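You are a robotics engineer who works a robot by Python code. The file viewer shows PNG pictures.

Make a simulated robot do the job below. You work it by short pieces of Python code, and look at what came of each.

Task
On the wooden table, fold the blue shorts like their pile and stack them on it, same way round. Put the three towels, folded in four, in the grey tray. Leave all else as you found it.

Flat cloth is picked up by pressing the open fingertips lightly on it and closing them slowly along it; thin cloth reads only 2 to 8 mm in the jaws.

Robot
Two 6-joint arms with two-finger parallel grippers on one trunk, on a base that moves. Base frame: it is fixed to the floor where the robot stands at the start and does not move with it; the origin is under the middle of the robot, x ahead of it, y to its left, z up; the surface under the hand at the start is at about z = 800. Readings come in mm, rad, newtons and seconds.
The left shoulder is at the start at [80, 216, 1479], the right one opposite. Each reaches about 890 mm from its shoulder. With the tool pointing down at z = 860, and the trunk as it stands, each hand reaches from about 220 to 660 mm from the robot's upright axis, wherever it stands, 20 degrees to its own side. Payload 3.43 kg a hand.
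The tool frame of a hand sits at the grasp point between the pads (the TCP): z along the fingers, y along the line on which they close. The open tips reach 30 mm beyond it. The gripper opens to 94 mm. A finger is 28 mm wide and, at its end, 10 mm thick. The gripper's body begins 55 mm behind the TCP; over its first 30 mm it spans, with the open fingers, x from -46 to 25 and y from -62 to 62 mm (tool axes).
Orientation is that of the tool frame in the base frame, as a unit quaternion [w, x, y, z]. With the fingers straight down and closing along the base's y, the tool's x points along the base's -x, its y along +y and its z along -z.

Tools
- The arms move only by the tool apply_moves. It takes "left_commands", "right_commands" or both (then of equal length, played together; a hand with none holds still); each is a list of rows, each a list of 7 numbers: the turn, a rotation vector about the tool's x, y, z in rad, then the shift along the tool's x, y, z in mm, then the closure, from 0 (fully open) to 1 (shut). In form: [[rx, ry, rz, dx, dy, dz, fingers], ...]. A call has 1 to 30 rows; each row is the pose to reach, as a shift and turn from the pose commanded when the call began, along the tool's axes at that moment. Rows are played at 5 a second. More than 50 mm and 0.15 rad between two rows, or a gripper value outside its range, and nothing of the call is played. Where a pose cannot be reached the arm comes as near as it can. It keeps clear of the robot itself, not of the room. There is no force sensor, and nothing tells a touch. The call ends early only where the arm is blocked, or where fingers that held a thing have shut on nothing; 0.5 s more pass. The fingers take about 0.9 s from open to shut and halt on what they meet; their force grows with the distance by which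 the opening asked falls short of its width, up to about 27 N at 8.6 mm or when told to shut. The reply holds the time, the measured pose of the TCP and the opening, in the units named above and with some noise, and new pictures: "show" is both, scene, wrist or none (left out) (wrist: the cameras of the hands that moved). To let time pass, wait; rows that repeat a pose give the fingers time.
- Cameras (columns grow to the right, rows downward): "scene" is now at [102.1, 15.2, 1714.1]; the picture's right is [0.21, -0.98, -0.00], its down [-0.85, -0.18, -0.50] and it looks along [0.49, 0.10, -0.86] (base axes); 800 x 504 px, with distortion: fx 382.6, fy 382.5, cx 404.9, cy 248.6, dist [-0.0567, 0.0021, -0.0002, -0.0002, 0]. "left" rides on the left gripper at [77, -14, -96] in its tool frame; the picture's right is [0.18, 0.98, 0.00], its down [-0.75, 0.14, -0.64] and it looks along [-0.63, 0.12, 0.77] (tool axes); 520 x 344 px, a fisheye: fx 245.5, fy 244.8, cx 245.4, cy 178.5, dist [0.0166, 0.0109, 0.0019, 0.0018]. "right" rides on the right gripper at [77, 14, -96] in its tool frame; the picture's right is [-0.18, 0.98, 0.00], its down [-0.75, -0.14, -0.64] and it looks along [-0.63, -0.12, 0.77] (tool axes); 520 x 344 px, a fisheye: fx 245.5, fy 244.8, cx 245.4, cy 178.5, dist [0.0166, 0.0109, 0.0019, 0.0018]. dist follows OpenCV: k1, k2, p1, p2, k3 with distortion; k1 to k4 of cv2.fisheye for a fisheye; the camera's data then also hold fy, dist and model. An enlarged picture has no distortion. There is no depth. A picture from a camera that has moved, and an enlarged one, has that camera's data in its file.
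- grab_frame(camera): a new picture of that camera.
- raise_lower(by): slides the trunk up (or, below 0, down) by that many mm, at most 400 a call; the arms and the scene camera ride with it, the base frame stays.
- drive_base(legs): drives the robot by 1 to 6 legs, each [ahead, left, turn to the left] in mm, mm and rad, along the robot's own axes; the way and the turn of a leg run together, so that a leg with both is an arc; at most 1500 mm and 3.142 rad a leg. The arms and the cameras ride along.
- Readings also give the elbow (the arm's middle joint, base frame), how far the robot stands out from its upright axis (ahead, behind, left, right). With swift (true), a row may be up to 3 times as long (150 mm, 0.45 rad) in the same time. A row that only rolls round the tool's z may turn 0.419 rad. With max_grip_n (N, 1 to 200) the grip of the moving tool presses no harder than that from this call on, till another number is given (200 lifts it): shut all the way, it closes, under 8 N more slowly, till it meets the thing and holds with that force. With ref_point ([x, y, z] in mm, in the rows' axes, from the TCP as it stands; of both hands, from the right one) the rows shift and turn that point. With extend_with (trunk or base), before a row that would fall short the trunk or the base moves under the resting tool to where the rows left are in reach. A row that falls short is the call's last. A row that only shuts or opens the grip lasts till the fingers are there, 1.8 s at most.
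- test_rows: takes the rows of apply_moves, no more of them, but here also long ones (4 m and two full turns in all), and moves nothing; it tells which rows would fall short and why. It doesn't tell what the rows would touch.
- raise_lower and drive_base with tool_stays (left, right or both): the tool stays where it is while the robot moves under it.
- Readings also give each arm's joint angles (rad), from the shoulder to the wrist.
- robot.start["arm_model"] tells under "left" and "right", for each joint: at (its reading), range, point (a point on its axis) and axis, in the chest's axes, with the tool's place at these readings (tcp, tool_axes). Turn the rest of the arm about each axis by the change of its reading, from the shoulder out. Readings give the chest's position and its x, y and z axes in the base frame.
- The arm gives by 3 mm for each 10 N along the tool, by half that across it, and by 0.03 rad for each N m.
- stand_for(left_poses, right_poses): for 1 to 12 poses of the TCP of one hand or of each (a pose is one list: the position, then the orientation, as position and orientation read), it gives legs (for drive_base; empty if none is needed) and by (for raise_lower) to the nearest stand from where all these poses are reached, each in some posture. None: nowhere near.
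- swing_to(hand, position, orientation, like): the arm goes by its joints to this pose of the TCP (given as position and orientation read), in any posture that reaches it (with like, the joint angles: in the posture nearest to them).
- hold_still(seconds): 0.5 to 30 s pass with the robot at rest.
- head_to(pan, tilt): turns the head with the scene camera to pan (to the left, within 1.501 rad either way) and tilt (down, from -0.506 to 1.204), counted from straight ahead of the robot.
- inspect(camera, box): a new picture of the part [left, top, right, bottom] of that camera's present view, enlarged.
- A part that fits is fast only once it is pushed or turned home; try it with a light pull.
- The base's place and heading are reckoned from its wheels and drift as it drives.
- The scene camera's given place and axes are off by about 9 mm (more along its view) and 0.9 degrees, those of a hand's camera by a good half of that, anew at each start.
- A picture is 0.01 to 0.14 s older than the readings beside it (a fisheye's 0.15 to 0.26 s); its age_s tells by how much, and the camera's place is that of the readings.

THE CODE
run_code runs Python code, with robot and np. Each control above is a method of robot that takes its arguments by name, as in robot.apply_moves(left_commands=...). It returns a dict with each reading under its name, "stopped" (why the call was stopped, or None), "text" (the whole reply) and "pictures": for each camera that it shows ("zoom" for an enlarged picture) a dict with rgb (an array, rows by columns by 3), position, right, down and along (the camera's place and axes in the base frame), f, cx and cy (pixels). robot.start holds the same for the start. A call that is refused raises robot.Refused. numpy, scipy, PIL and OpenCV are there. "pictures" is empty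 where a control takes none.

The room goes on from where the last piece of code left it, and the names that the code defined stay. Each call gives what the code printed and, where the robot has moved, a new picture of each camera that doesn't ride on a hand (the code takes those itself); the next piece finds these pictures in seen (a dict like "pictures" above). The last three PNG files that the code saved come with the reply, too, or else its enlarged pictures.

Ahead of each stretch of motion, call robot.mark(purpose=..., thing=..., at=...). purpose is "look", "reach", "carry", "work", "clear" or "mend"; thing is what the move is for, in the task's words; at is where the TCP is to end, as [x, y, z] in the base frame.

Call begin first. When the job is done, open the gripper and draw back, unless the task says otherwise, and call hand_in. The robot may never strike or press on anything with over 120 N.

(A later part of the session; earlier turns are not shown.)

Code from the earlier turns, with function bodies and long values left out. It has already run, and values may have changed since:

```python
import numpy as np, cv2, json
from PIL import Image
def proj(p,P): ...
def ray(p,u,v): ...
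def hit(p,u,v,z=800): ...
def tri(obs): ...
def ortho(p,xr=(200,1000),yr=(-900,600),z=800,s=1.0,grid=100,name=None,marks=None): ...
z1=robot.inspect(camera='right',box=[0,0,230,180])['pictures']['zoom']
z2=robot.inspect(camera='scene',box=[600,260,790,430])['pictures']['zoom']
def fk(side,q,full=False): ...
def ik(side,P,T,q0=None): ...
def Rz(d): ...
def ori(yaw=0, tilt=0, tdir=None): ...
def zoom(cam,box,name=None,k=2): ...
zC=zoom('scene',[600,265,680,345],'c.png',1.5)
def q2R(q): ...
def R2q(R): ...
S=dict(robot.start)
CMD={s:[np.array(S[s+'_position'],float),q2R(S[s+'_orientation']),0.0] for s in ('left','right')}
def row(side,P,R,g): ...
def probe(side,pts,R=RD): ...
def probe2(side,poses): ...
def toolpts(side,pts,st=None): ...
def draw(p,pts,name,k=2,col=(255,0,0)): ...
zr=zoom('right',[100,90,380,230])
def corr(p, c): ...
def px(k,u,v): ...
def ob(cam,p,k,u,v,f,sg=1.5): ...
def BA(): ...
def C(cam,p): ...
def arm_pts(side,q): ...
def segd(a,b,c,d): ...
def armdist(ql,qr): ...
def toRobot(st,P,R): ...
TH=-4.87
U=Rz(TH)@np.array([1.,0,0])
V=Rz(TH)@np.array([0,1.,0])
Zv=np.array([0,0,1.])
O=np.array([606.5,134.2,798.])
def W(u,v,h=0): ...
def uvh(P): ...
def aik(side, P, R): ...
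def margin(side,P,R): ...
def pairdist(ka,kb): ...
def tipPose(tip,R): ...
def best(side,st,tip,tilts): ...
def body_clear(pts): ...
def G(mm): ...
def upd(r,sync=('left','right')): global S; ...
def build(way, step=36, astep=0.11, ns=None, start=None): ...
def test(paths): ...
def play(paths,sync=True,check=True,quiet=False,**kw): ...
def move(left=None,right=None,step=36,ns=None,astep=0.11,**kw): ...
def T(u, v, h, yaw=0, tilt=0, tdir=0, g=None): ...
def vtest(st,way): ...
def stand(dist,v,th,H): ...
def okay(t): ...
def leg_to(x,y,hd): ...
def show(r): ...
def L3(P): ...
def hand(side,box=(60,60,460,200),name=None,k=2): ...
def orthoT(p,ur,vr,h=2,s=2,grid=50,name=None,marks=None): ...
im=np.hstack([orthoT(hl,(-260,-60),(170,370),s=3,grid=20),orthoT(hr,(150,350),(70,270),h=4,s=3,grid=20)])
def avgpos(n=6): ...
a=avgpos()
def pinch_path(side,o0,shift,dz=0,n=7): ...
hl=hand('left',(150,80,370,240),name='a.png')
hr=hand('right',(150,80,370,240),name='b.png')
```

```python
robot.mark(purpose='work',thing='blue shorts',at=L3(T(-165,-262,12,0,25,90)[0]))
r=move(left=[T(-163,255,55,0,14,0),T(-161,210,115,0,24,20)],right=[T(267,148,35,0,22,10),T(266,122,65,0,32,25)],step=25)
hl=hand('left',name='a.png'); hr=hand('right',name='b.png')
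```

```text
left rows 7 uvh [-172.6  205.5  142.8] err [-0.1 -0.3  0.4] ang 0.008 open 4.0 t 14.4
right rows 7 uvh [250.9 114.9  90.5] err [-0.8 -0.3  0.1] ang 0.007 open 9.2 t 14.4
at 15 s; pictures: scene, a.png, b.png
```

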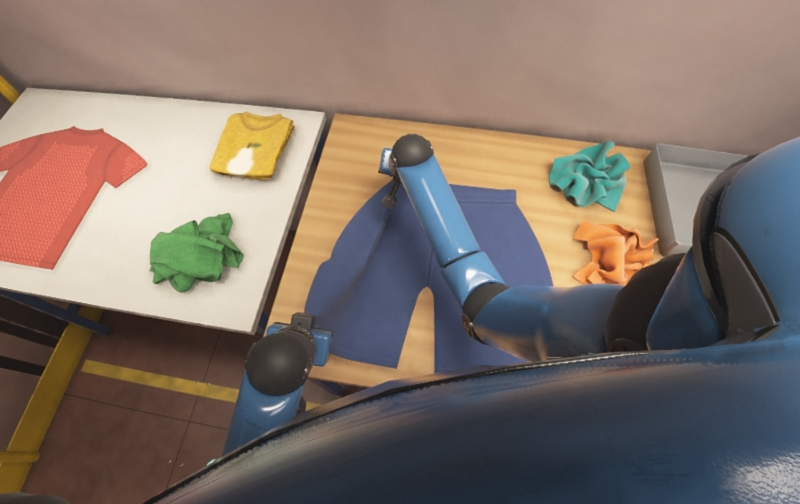

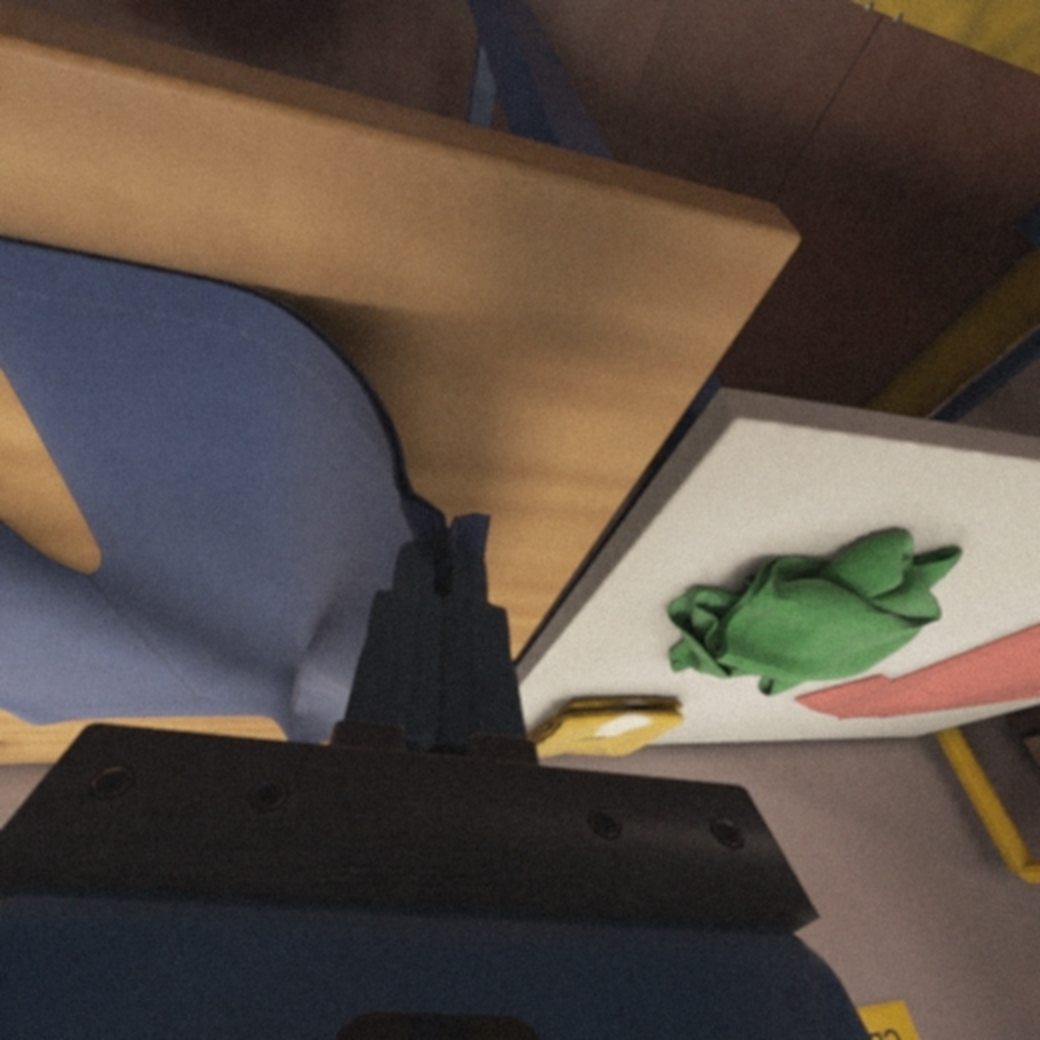

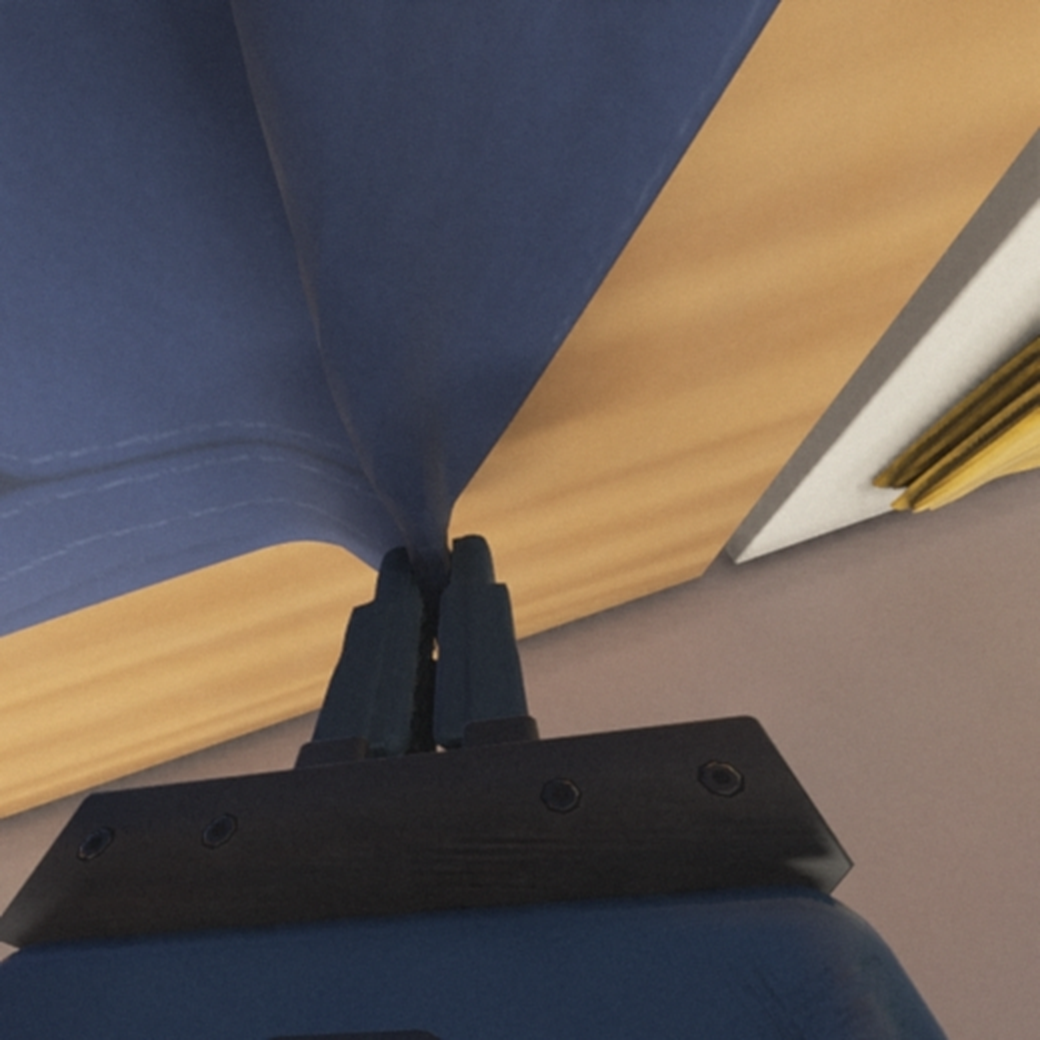

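```python
def slide(dv,du=0,dth=0,**kw):
    x,y,h=S['robot x, y, heading']; p_=np.array([x,y,0])+V*dv+U*du
    r=robot.drive_base(legs=[leg_to(p_[0],p_[1],np.degrees(h)+dth)],**kw); upd(r)
    print(r['stopped'],'base',np.round(uvh(np.r_[S['robot x, y, heading'][:2],0])[:2]),round(np.degrees(S['robot x, y, heading'][2])-TH,1),'H',S['chest position'][2],'t',S['clock'])
    for s in ('left','right'): print(s,'tip',np.round(tip(s),1),S[s+'_opening'])
    return r
def tip(s): return uvh(np.array(S[s+'_position'])+30*q2R(S[s+'_orientation'])[:,2])
r=slide(-190,tool_stays='right')
Image.fromarray(r['pictures']['scene']['rgb']).save('a.png')
if r['stopped'] is None and S['left_opening']>2 and S['right_opening']>2:
    r=slide(-225)
hl=hand('left',name='b.png'); hr=hand('right',name='c.png')
```

```text
None base [-403. -211.] 28.7 H 1369.9 t 19.1
left tip [-157.9   15.6  115.1] 4.0
right tip [267.9 117.1  64.4] 9.4
None base [-405. -441.] 28.8 H 1370.0 t 22.2
left tip [-161.5 -207.2  115.3] 4.0
right tip [ 263.1 -102.1   64.4] 9.4
at 22 s; pictures: scene, a.png, b.png, c.png
```

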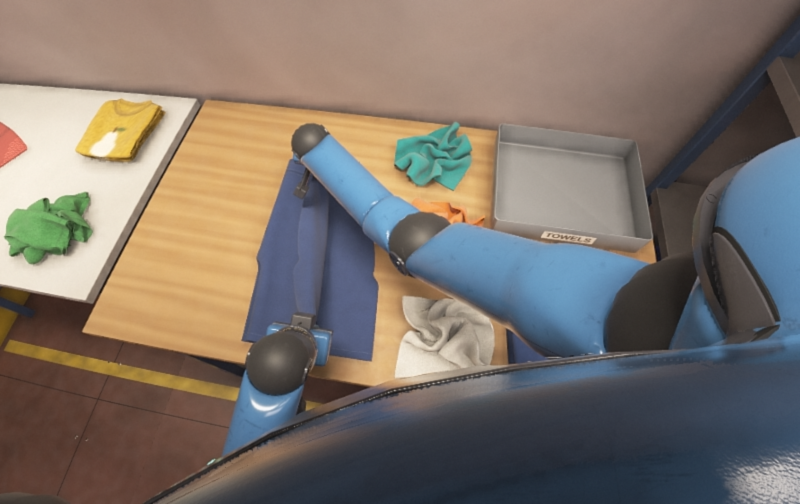

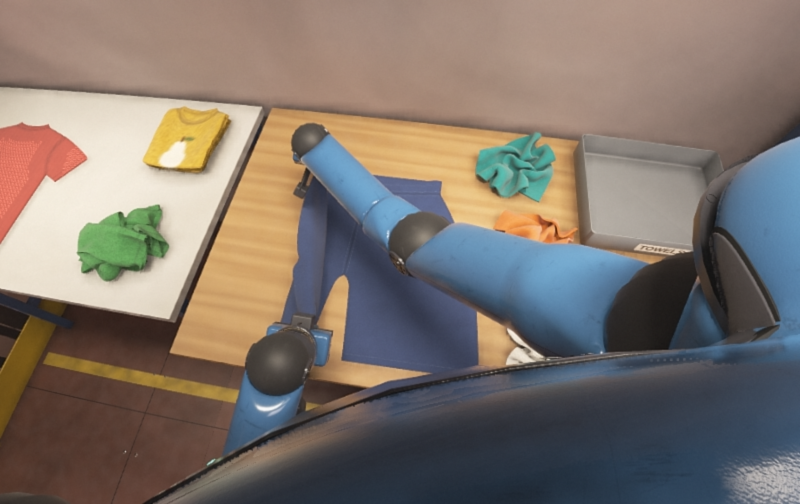

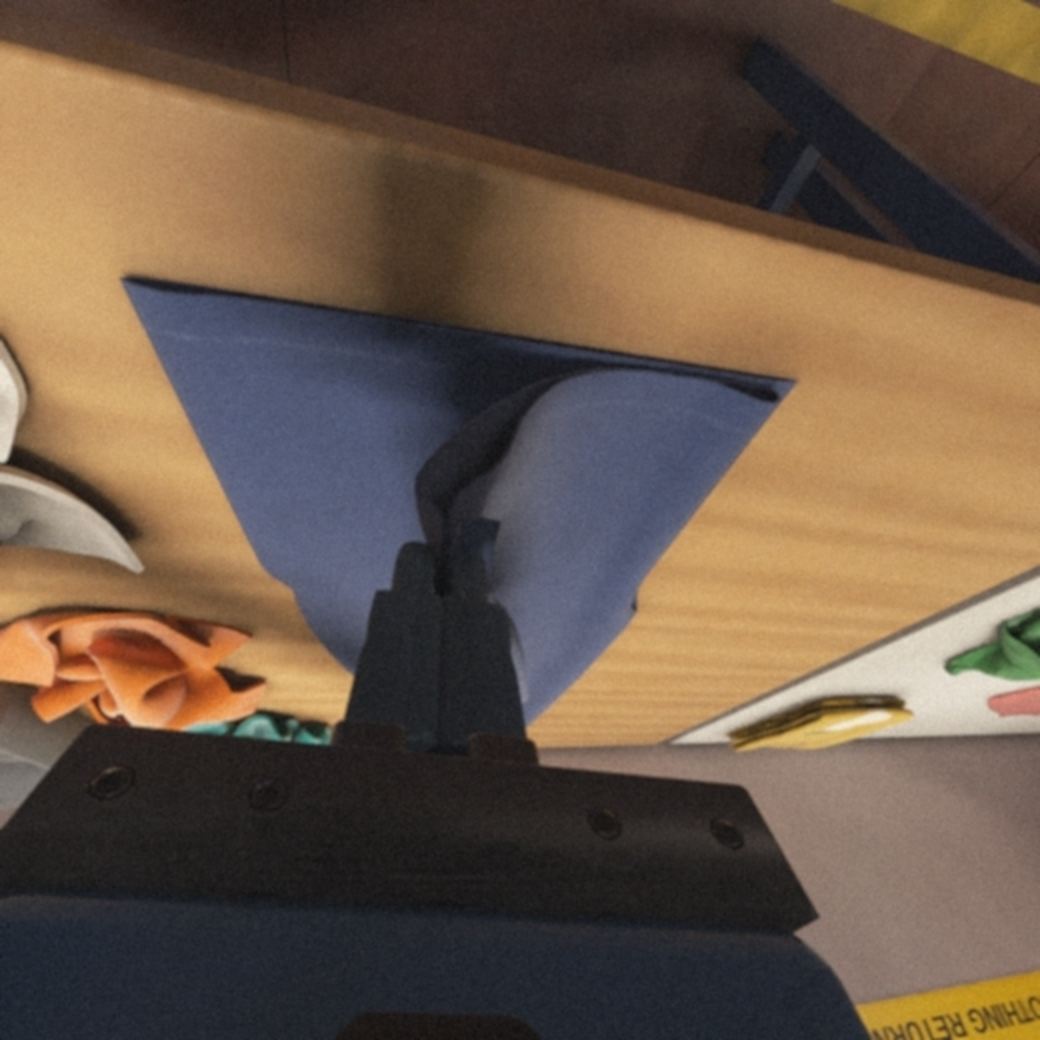

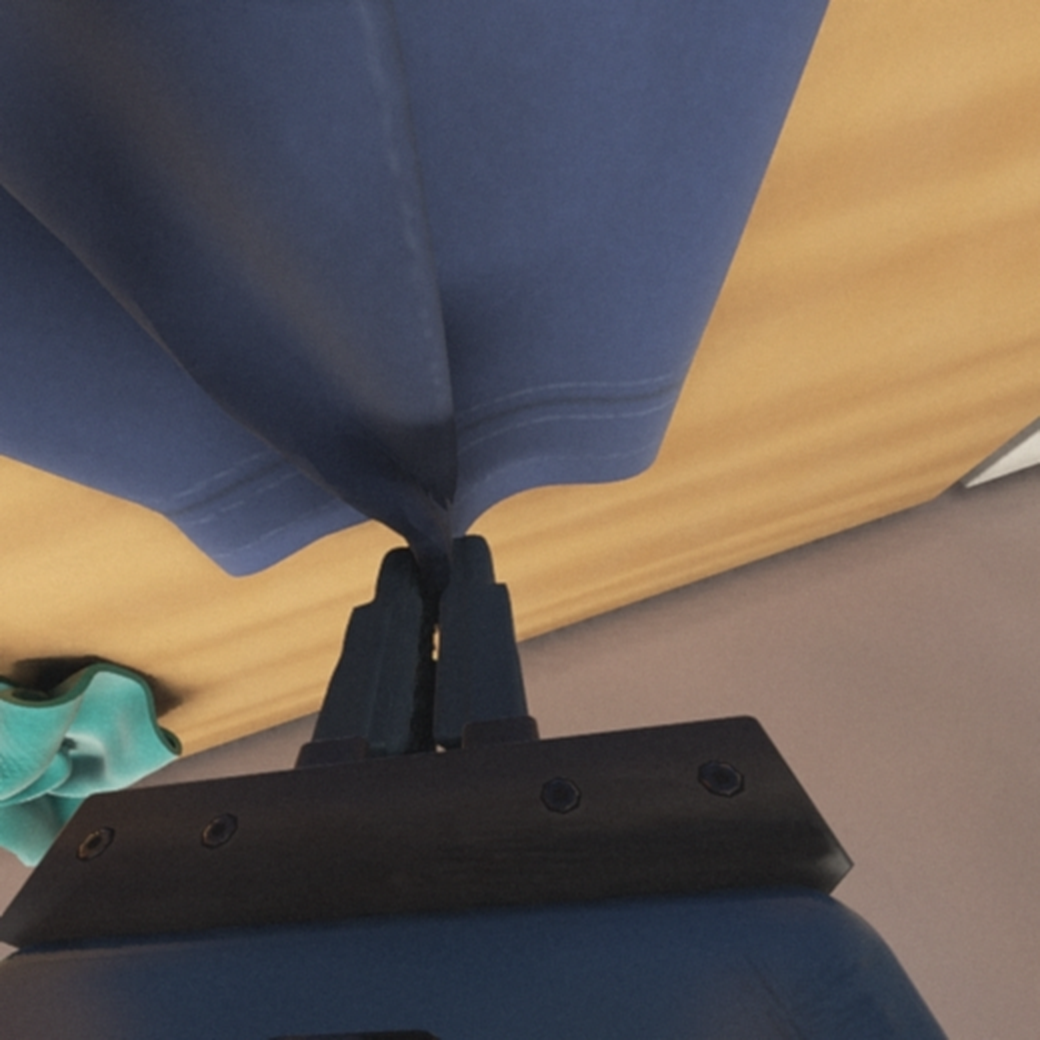

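```python
def scene(box=None):
    if box is None: return C('scene',robot.grab_frame(camera='scene')['pictures']['scene'])
    return C('scene',zoom('scene',box))
def at(p,u,v,h=4,k=1): return np.round(uvh(hit(p,*px(k,u,v),798+h)),0)
print('hem outer R',at(hl,121,278,5,2),'hem inner top',at(hl,795,380,5,2),'notch',at(hl,290,585,5,2))
print('waist R',at(hr,232,575,10,2),at(hr,160,512,6,2),'fold',at(hr,655,465,15,2),at(hr,820,20,12,2))
zs=scene([200,130,440,390])
Image.fromarray(zs['rgb']).resize((1400,int(1400*zs['rgb'].shape[0]/zs['rgb'].shape[1])),Image.LANCZOS).save('a.png')
orthoT(zs,(-260,340),(-450,150),h=5,s=1.6,name='b.png')
```

```text
hem outer R [-176. -313.    5.] hem inner top [-184.  -37.    5.] notch [   4. -279.    5.]
waist R [ 293. -180.   10.] [ 256. -184.    6.] fold [305.   8.  15.] [187.   7.  12.]
at 22 s; pictures: a.png, b.png
```

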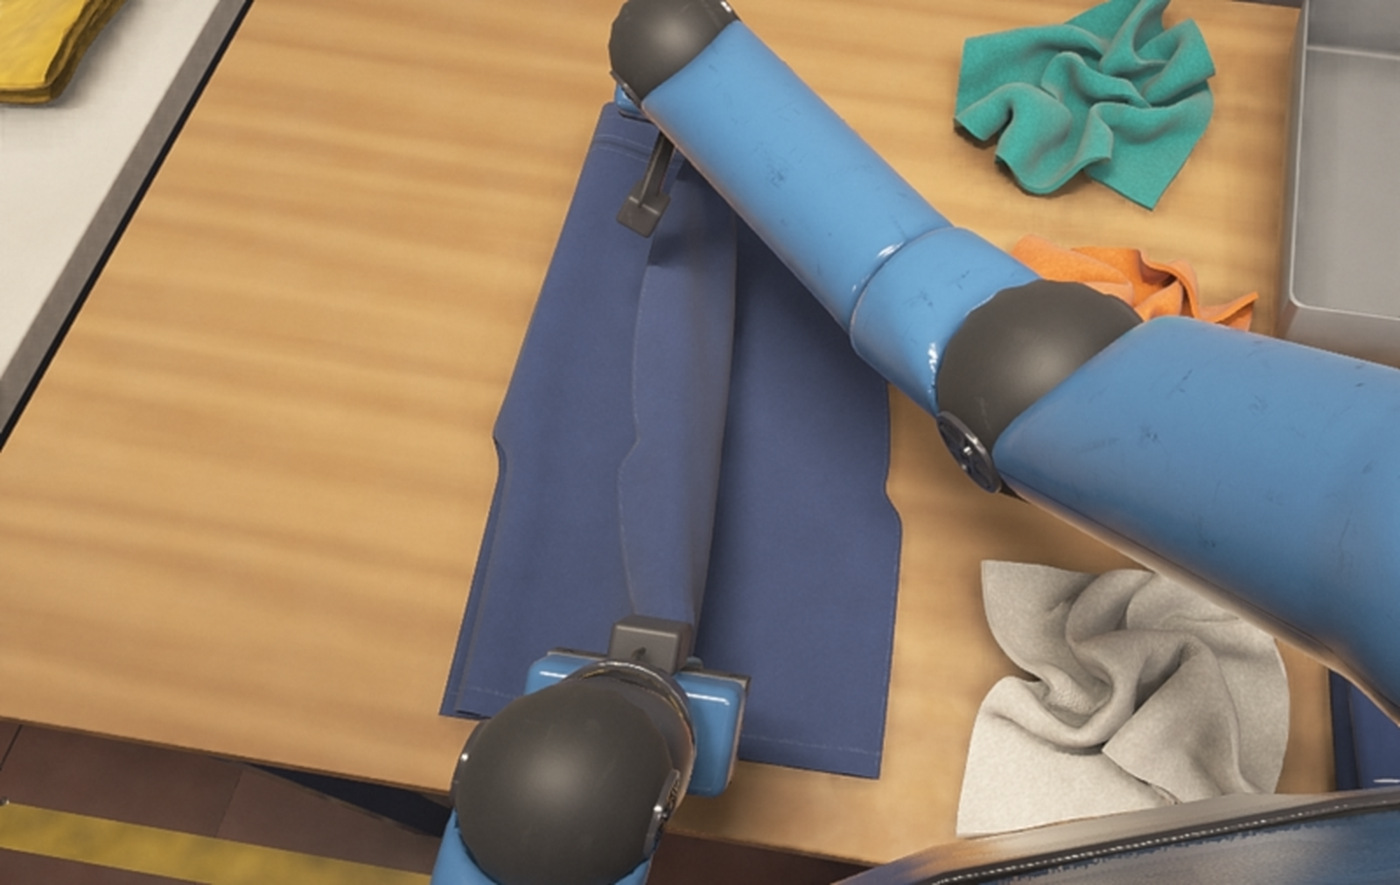

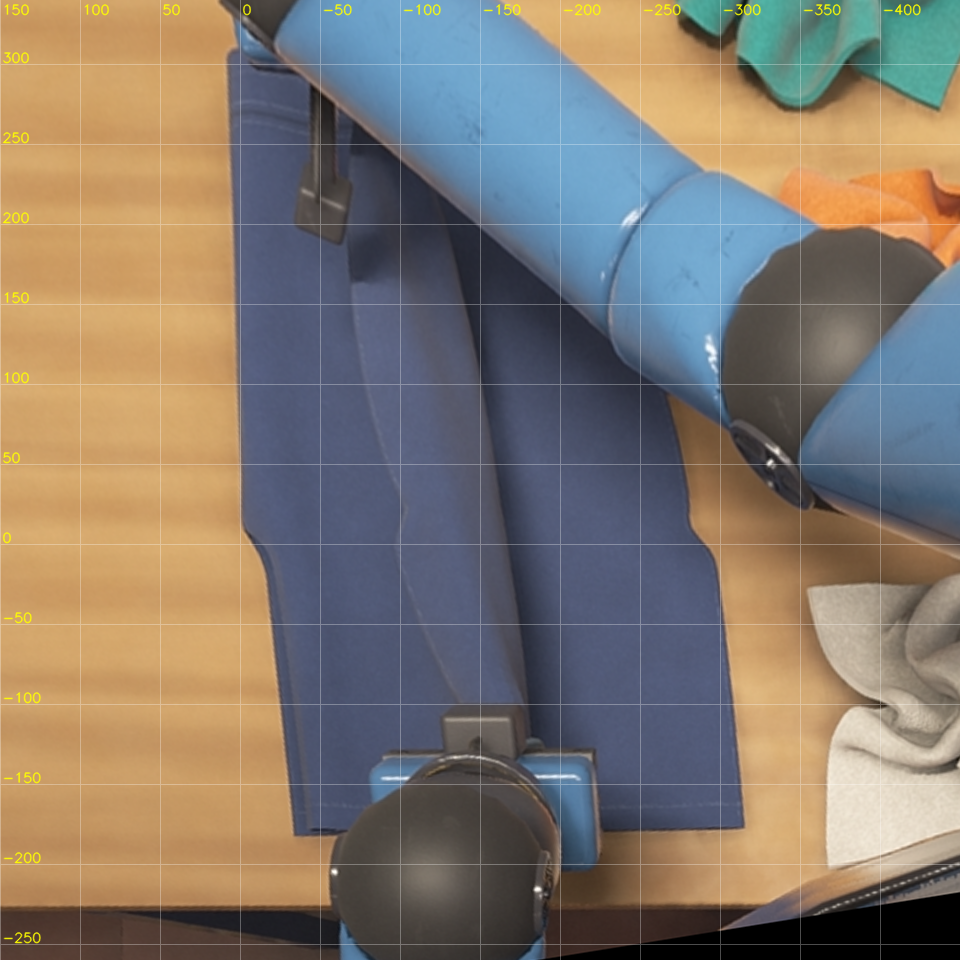

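```python
wl=[T(-158,-236,65,0,24,55),T(-156,-256,16,0,26,90)]
wr=[T(267,-120,42,0,34,35),T(269,-131,24,0,36,48)]
pa=build({'left':wl,'right':wr},step=25)
st={s:list(pa[s][-1]) for s in pa}
pb=build({'left':[T(-156,-258,16,0,26,90,G(40)),T(-156,-290,35,0,22,80,G(45)),T(-150,-305,85,0,20,50,G(50))],'right':[T(269,-133,24,0,36,48,G(44)),T(269,-170,42,0,36,45,G(50)),T(262,-195,90,0,36,35,G(50))]},step=25,ns=[3,0,0],start=st)
print(test({s:pa[s]+pb[s] for s in pa}))
```

```text
left hand would fall short: row 11, 12, 13, 14 (row 11: the arm would meet the robot's body; short by 9.0 mm and 0.035 rad; the last pose is in reach with the trunk moved by 50.0 mm; with extend_with the robot looks for a place from which the rows are in reach)
at 22 s; pictures: scene
```

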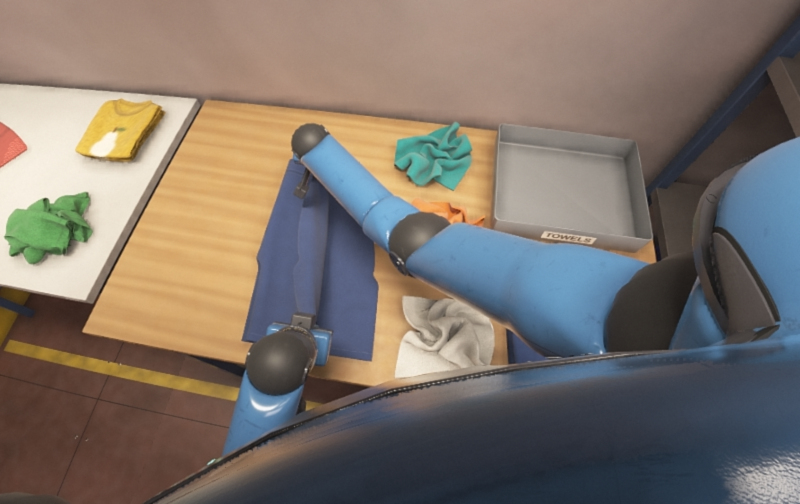

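```python
pb=build({'left':[T(-156,-258,16,0,26,90,G(40)),T(-154,-288,35,0,15,80,G(45)),T(-125,-290,85,0,18,40,G(50))],'right':[T(269,-133,24,0,36,48,G(44)),T(269,-170,42,0,36,45,G(50)),T(255,-195,90,0,36,35,G(50))]},step=25,ns=[3,0,0],start=st)
t=test({s:pa[s]+pb[s] for s in pa}); print(t)
if okay(t):
    play(pa,sync=False)
    zs=scene([200,130,440,390]); orthoT(zs,(-260,340),(-450,150),h=5,s=1.6,name='a.png')
    hl=hand('left',name='b.png'); hr=hand('right',name='c.png')
```

```text
every row is in reach
left rows 6 uvh [-156.  -268.8   43.5] err [-0.   0.3  0.5] ang 0.006 open 4.0 t 24.0
right rows 6 uvh [ 256.4 -144.2   49. ] err [-0.8  0.   0.7] ang 0.002 open 9.4 t 24.0
at 24 s; pictures: scene, a.png, b.png, c.png
```

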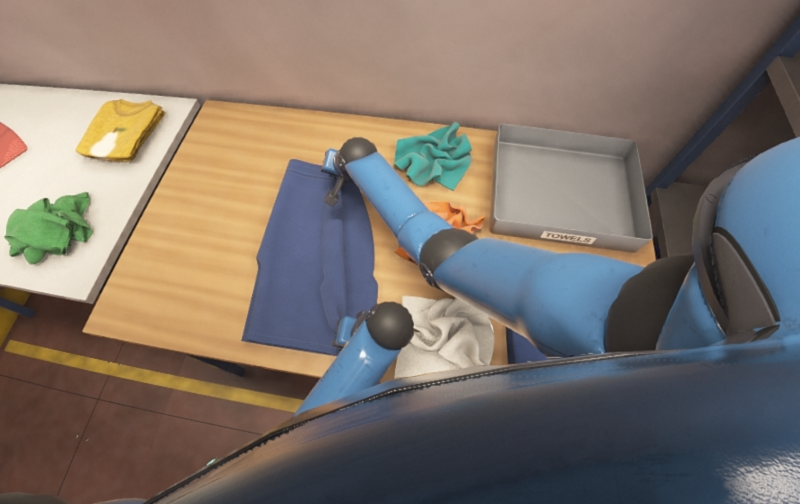

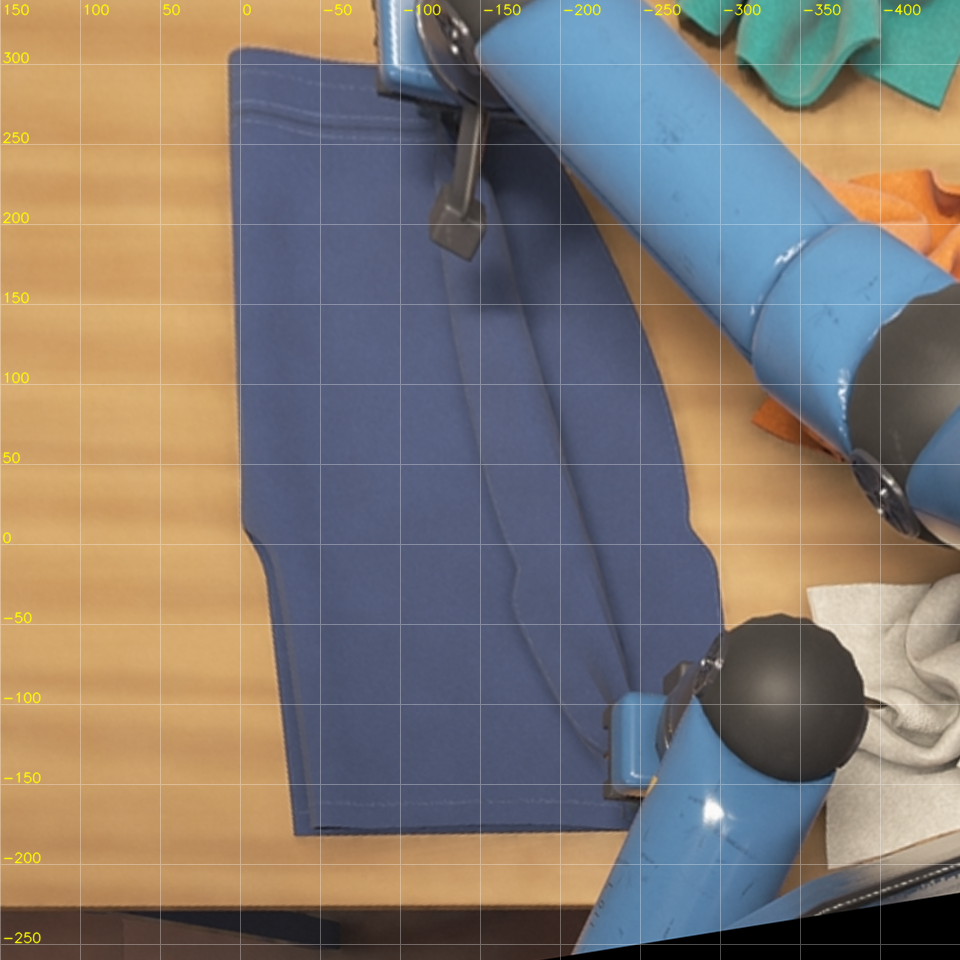

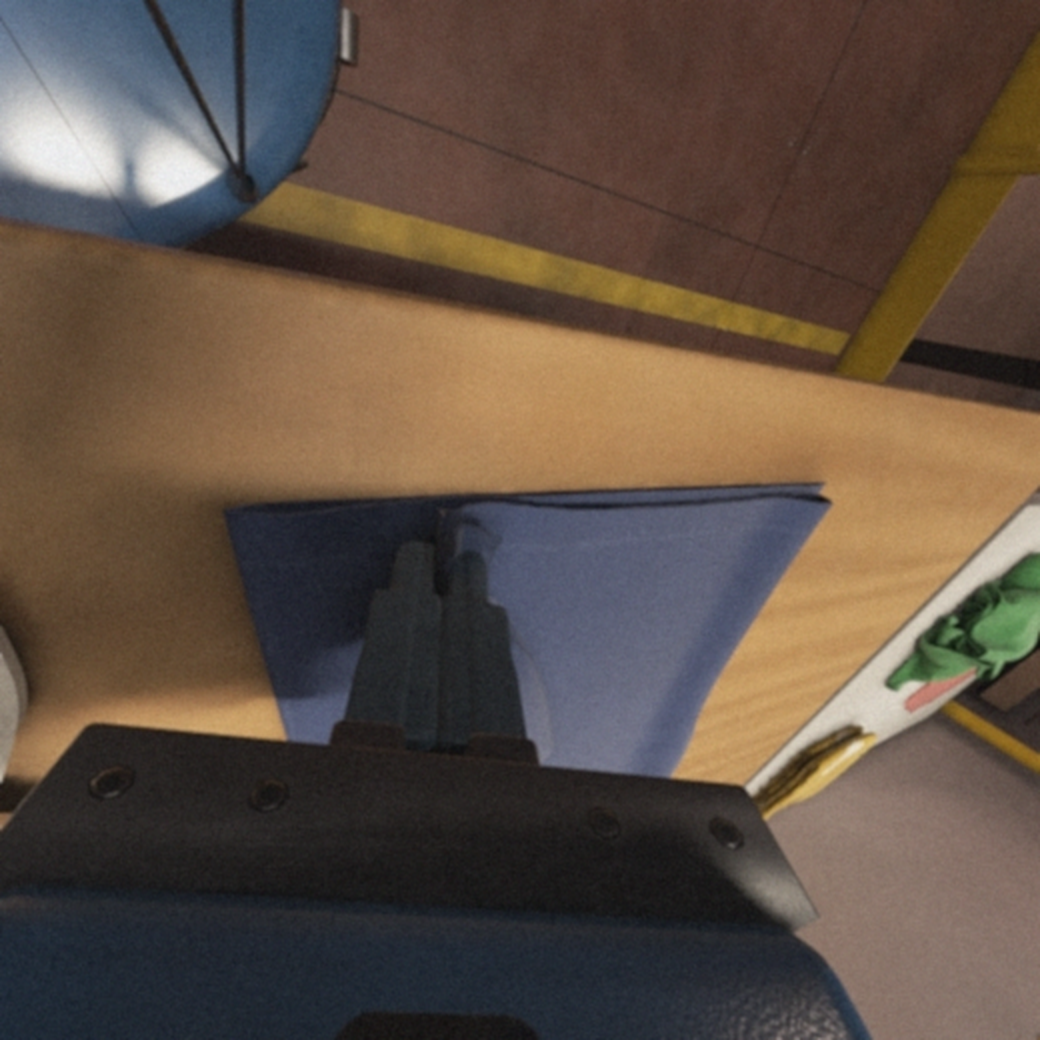

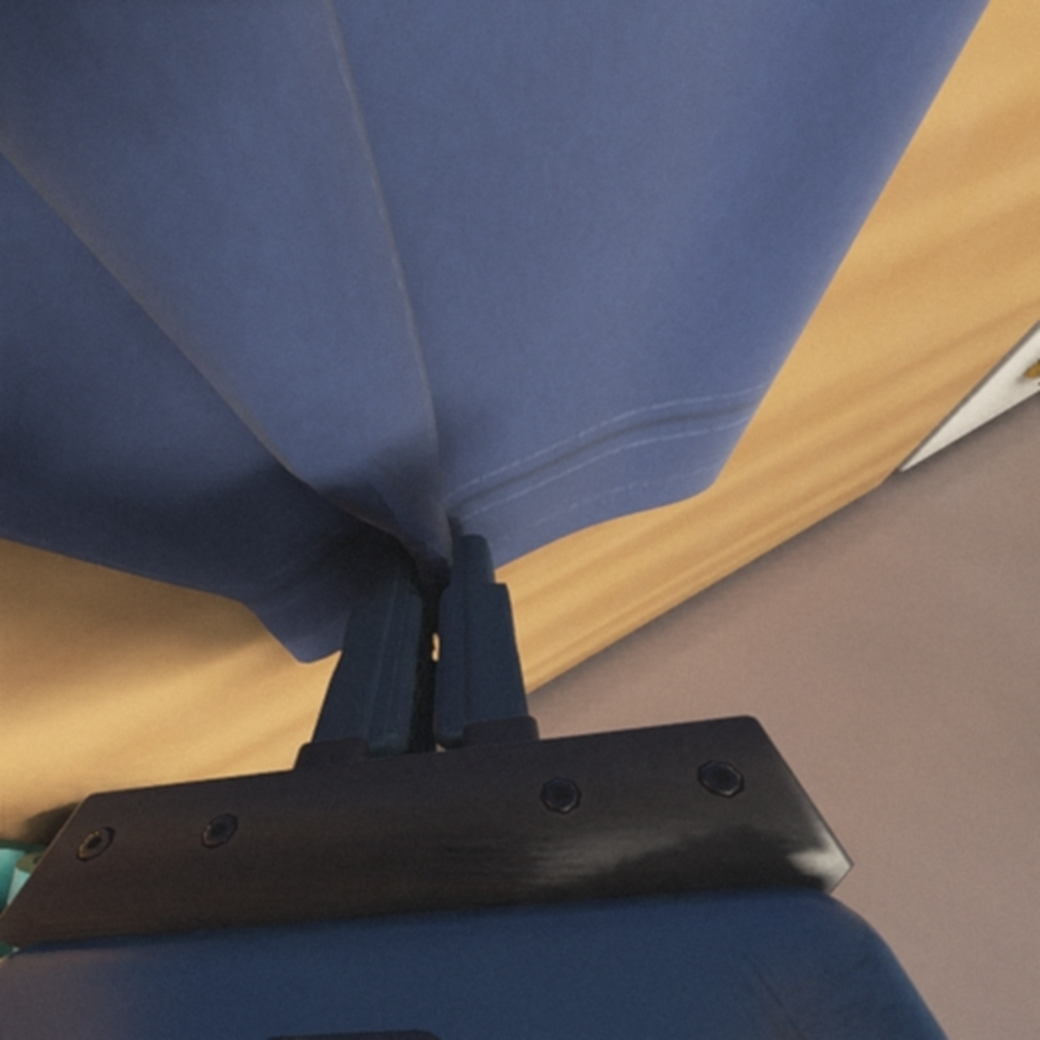

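```python
robot.mark(purpose='clear',thing='blue shorts',at=L3(T(-125,-290,85,0,18,40)[0]))
r=move(left=[T(-156,-260,22,0,26,90,G(40)),T(-154,-288,35,0,15,80,G(45)),T(-125,-290,85,0,18,40,G(50))],right=[T(269,-135,30,0,36,48,G(44)),T(269,-170,44,0,36,45,G(50)),T(255,-195,90,0,36,35,G(50))],step=25,ns=[3,0,0])
zs=scene([200,130,440,390]); orthoT(zs,(-260,340),(-450,150),h=5,s=1.6,name='a.png')
hl=hand('left',name='b.png'); hr=hand('right',name='c.png')
```

```text
left rows 8 uvh [-132.2 -295.6  113.9] err [-0.   0.4  0.4] ang 0.003 open 48.3 t 26.1
right rows 8 uvh [ 239.7 -204.7  114.7] err [-0.8  0.5  0.4] ang 0.005 open 50.2 t 26.1
at 26 s; pictures: scene, a.png, b.png, c.png
```

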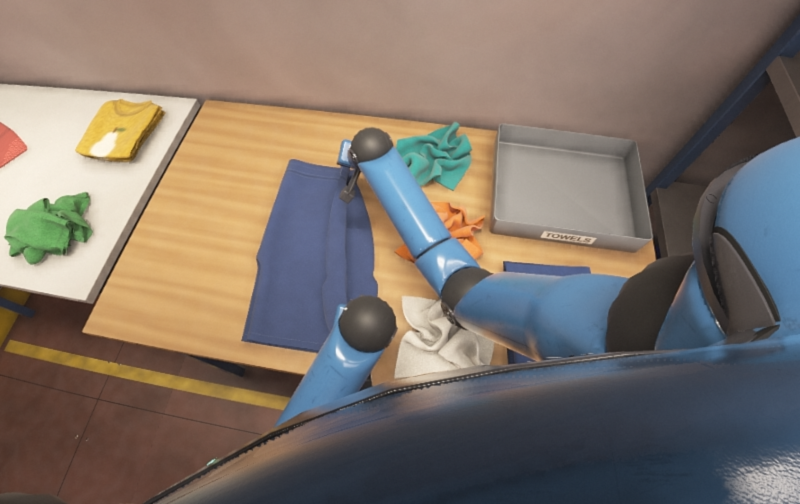

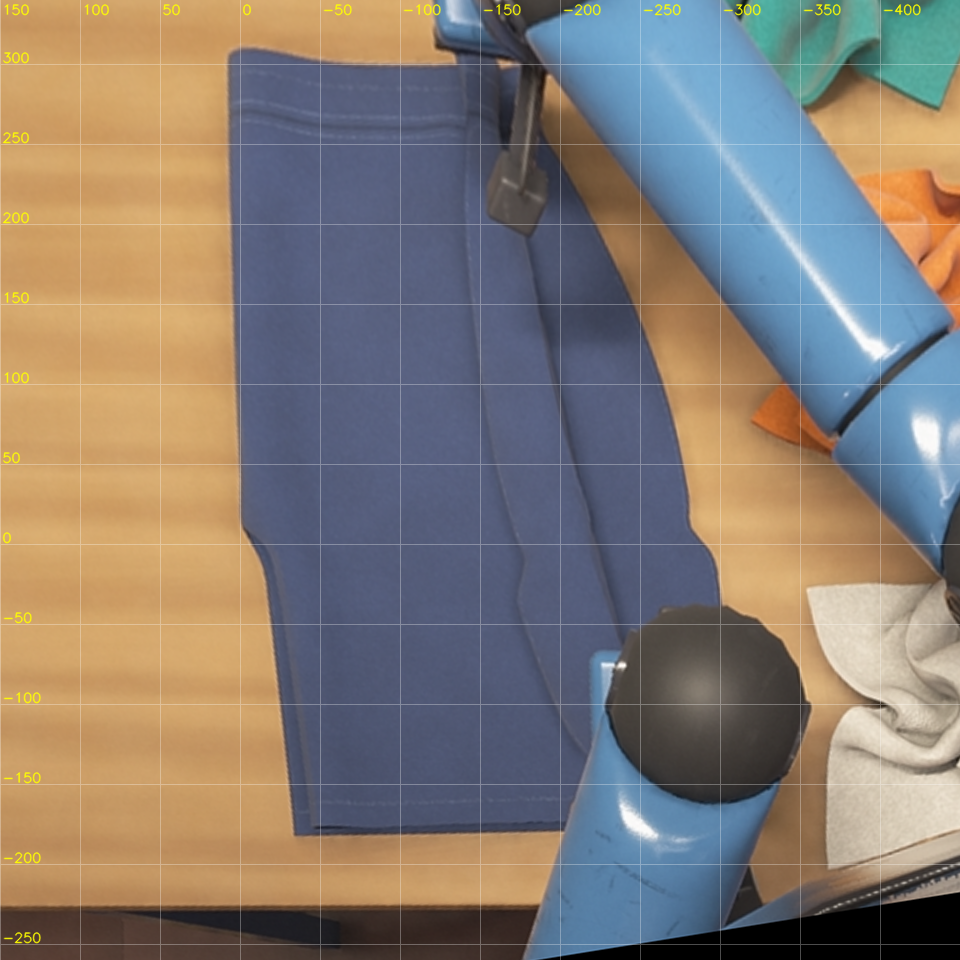

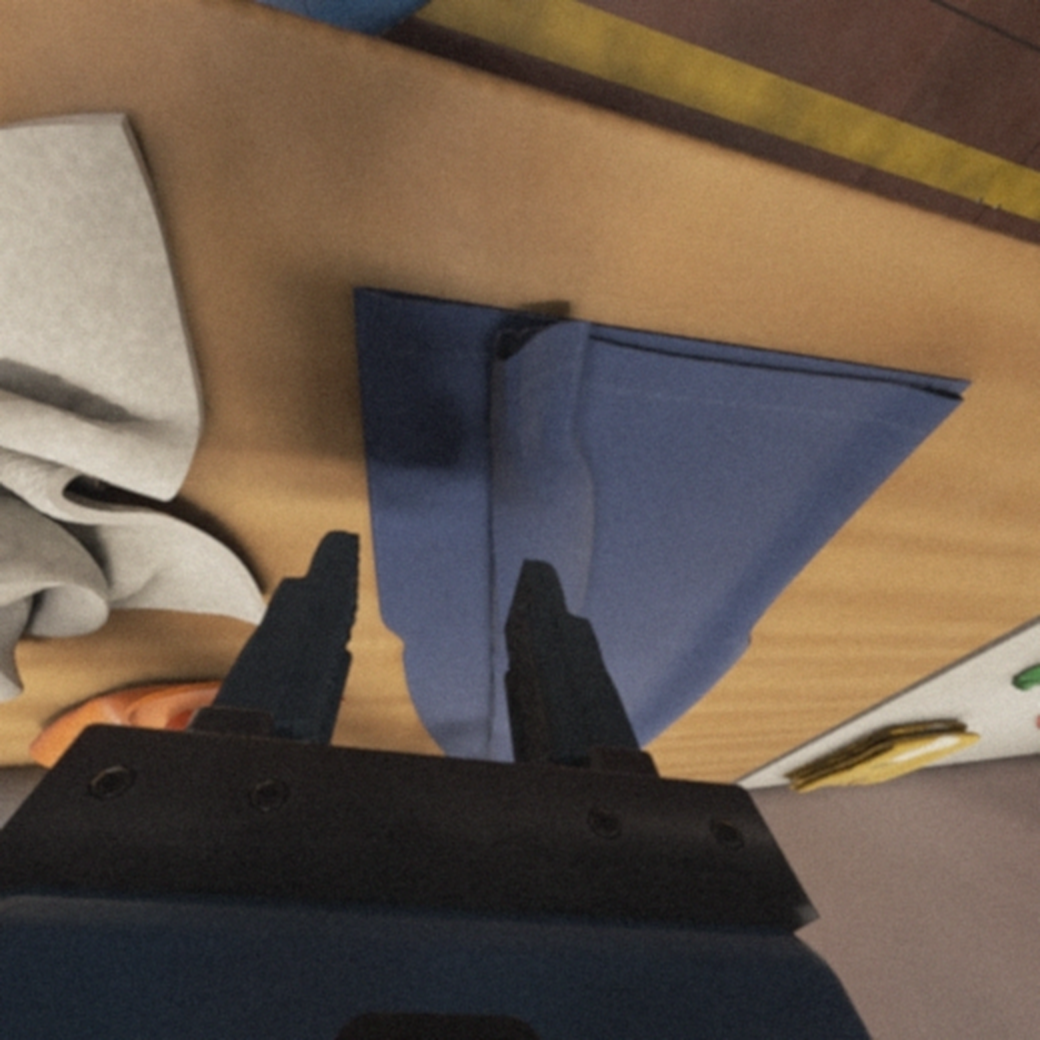

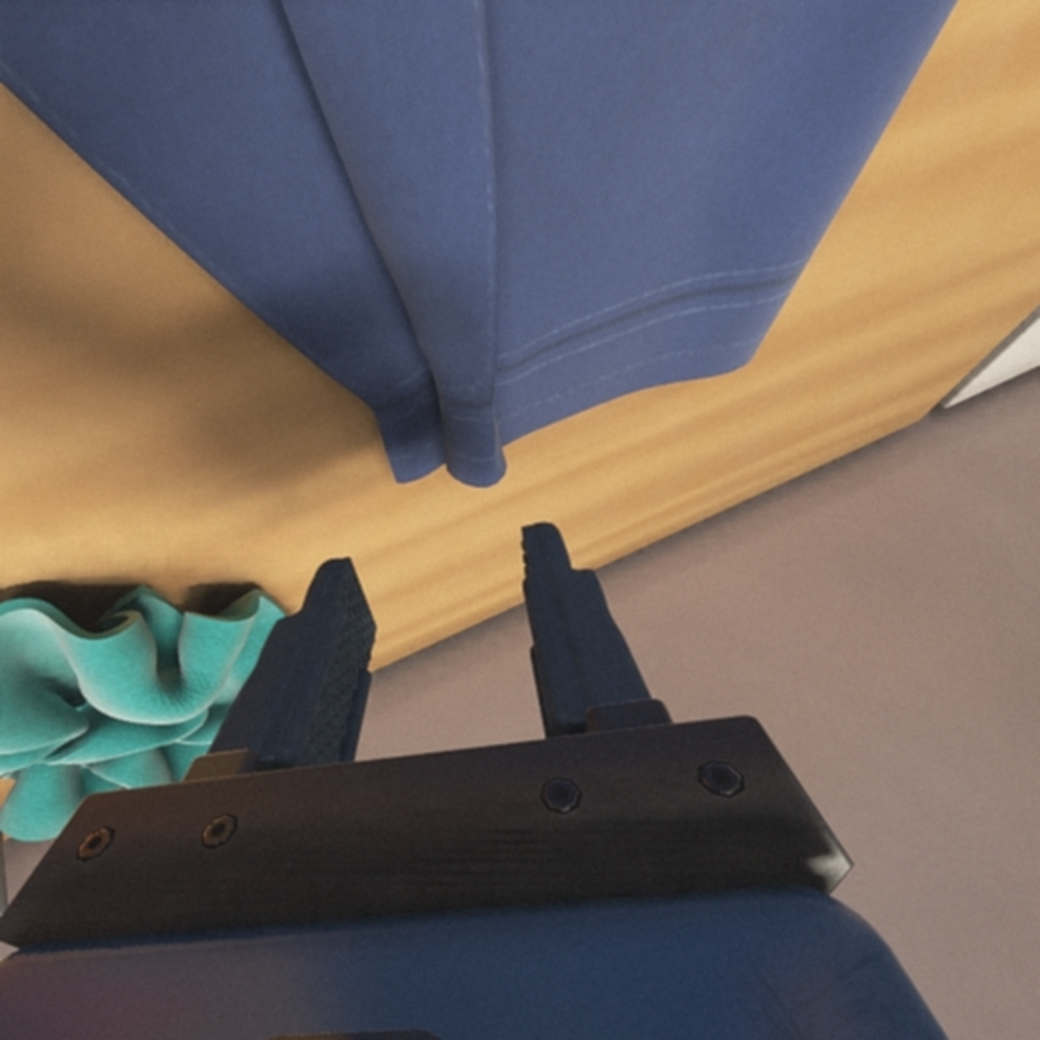

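```python
c1=C('right',z1); cs=C('scene',z2); czC=C('scene',zC); czr=C('right',zr)
def tr(*o):
    X,e=tri([(p_,*px(k,u,v)) for p_,k,u,v in o]); return np.round(uvh(X),1),np.round(e,1)
print('near right',tr((c1,1,106,287),(cs,1,569,418)))
print('hem a',tr((c1,1,274,471),(cs,1,517,185)))
print('hem b',tr((c1,1,259,463),(cs,1,542,203)))
print('waist left top',tr((czr,2,418,466),(czC,1.5,420,141)))
print('waist left bottom',tr((czr,2,426,466),(czC,1.5,373,130)))
orthoT(c1,(-230,130),(-940,-540),h=28,s=2.6,grid=20,name='a.png')
zp=scene([480,240,620,370]); Image.fromarray(zp['rgb']).save('b.png')
```

```text
near right (array([-162.9, -875.4,   25.7]), array([0.8, 0.8]))
hem a (array([  33.1, -864.9,   23.5]), array([1.5, 1.5]))
hem b (array([  23.9, -887.6,   16.2]), array([0.7, 0.7]))
waist left top (array([  71. , -570.6,   30.5]), array([1.3, 1.3]))
waist left bottom (array([  95.6, -576.2,  -10. ]), array([0.6, 0.6]))
at 26 s; pictures: a.png, b.png
```

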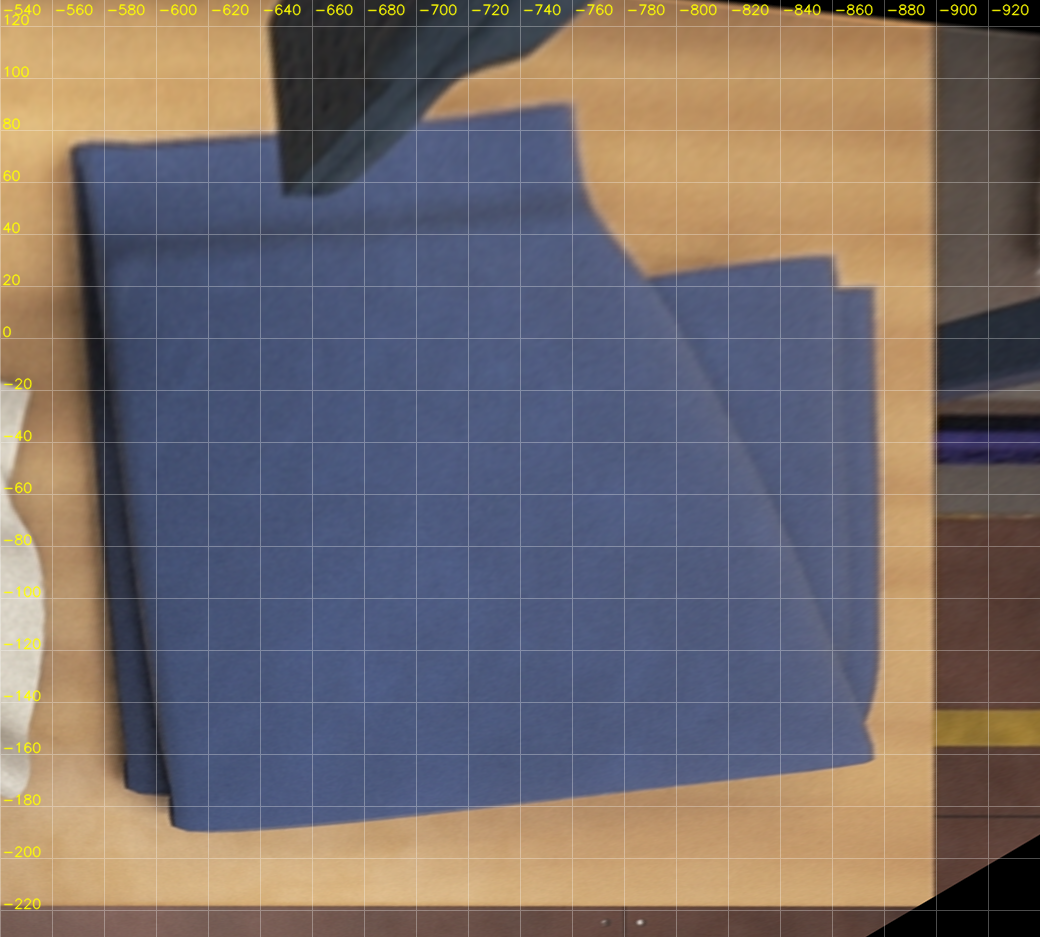

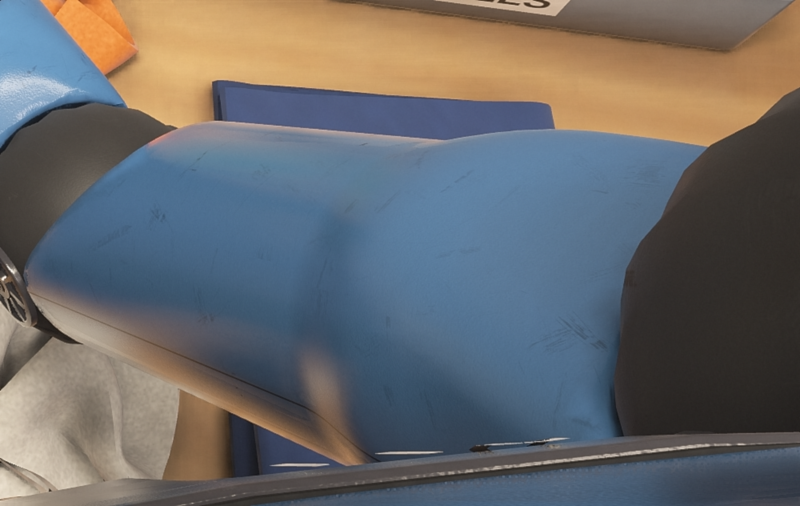

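```python
UF=23
wl=[T(-15,-70,62,-65,8,20,G(50)),T(UF,-32,22,-90,0,0),T(UF,-32,3,-90,0,0)]
wr=[T(120,-195,70,55,18,30,G(50)),T(UF,-145,24,90,0,0),T(UF,-144,6.5,90,0,0)]
pa=build({'left':wl,'right':wr},ns=[0,0,3]); t=test(pa); print(t)
if okay(t):
    robot.mark(purpose='mend',thing='blue shorts',at=L3(wr[-1][0]))
    play(pa,sync=False)
    hl=hand('left',(130,40,390,240),name='b.png'); hr=hand('right',(130,40,390,240),name='c.png')
```

```text
every row is in reach
left rows 21 uvh [ 23.8 -32.4  36.3] err [ 0.8 -0.5  3.3] ang 0.007 open 48.3 t 30.6
right rows 21 uvh [  22.8 -144.2   37.5] err [-0.2 -0.2  1. ] ang 0.003 open 50.2 t 30.6
at 31 s; pictures: scene, b.png, c.png
```

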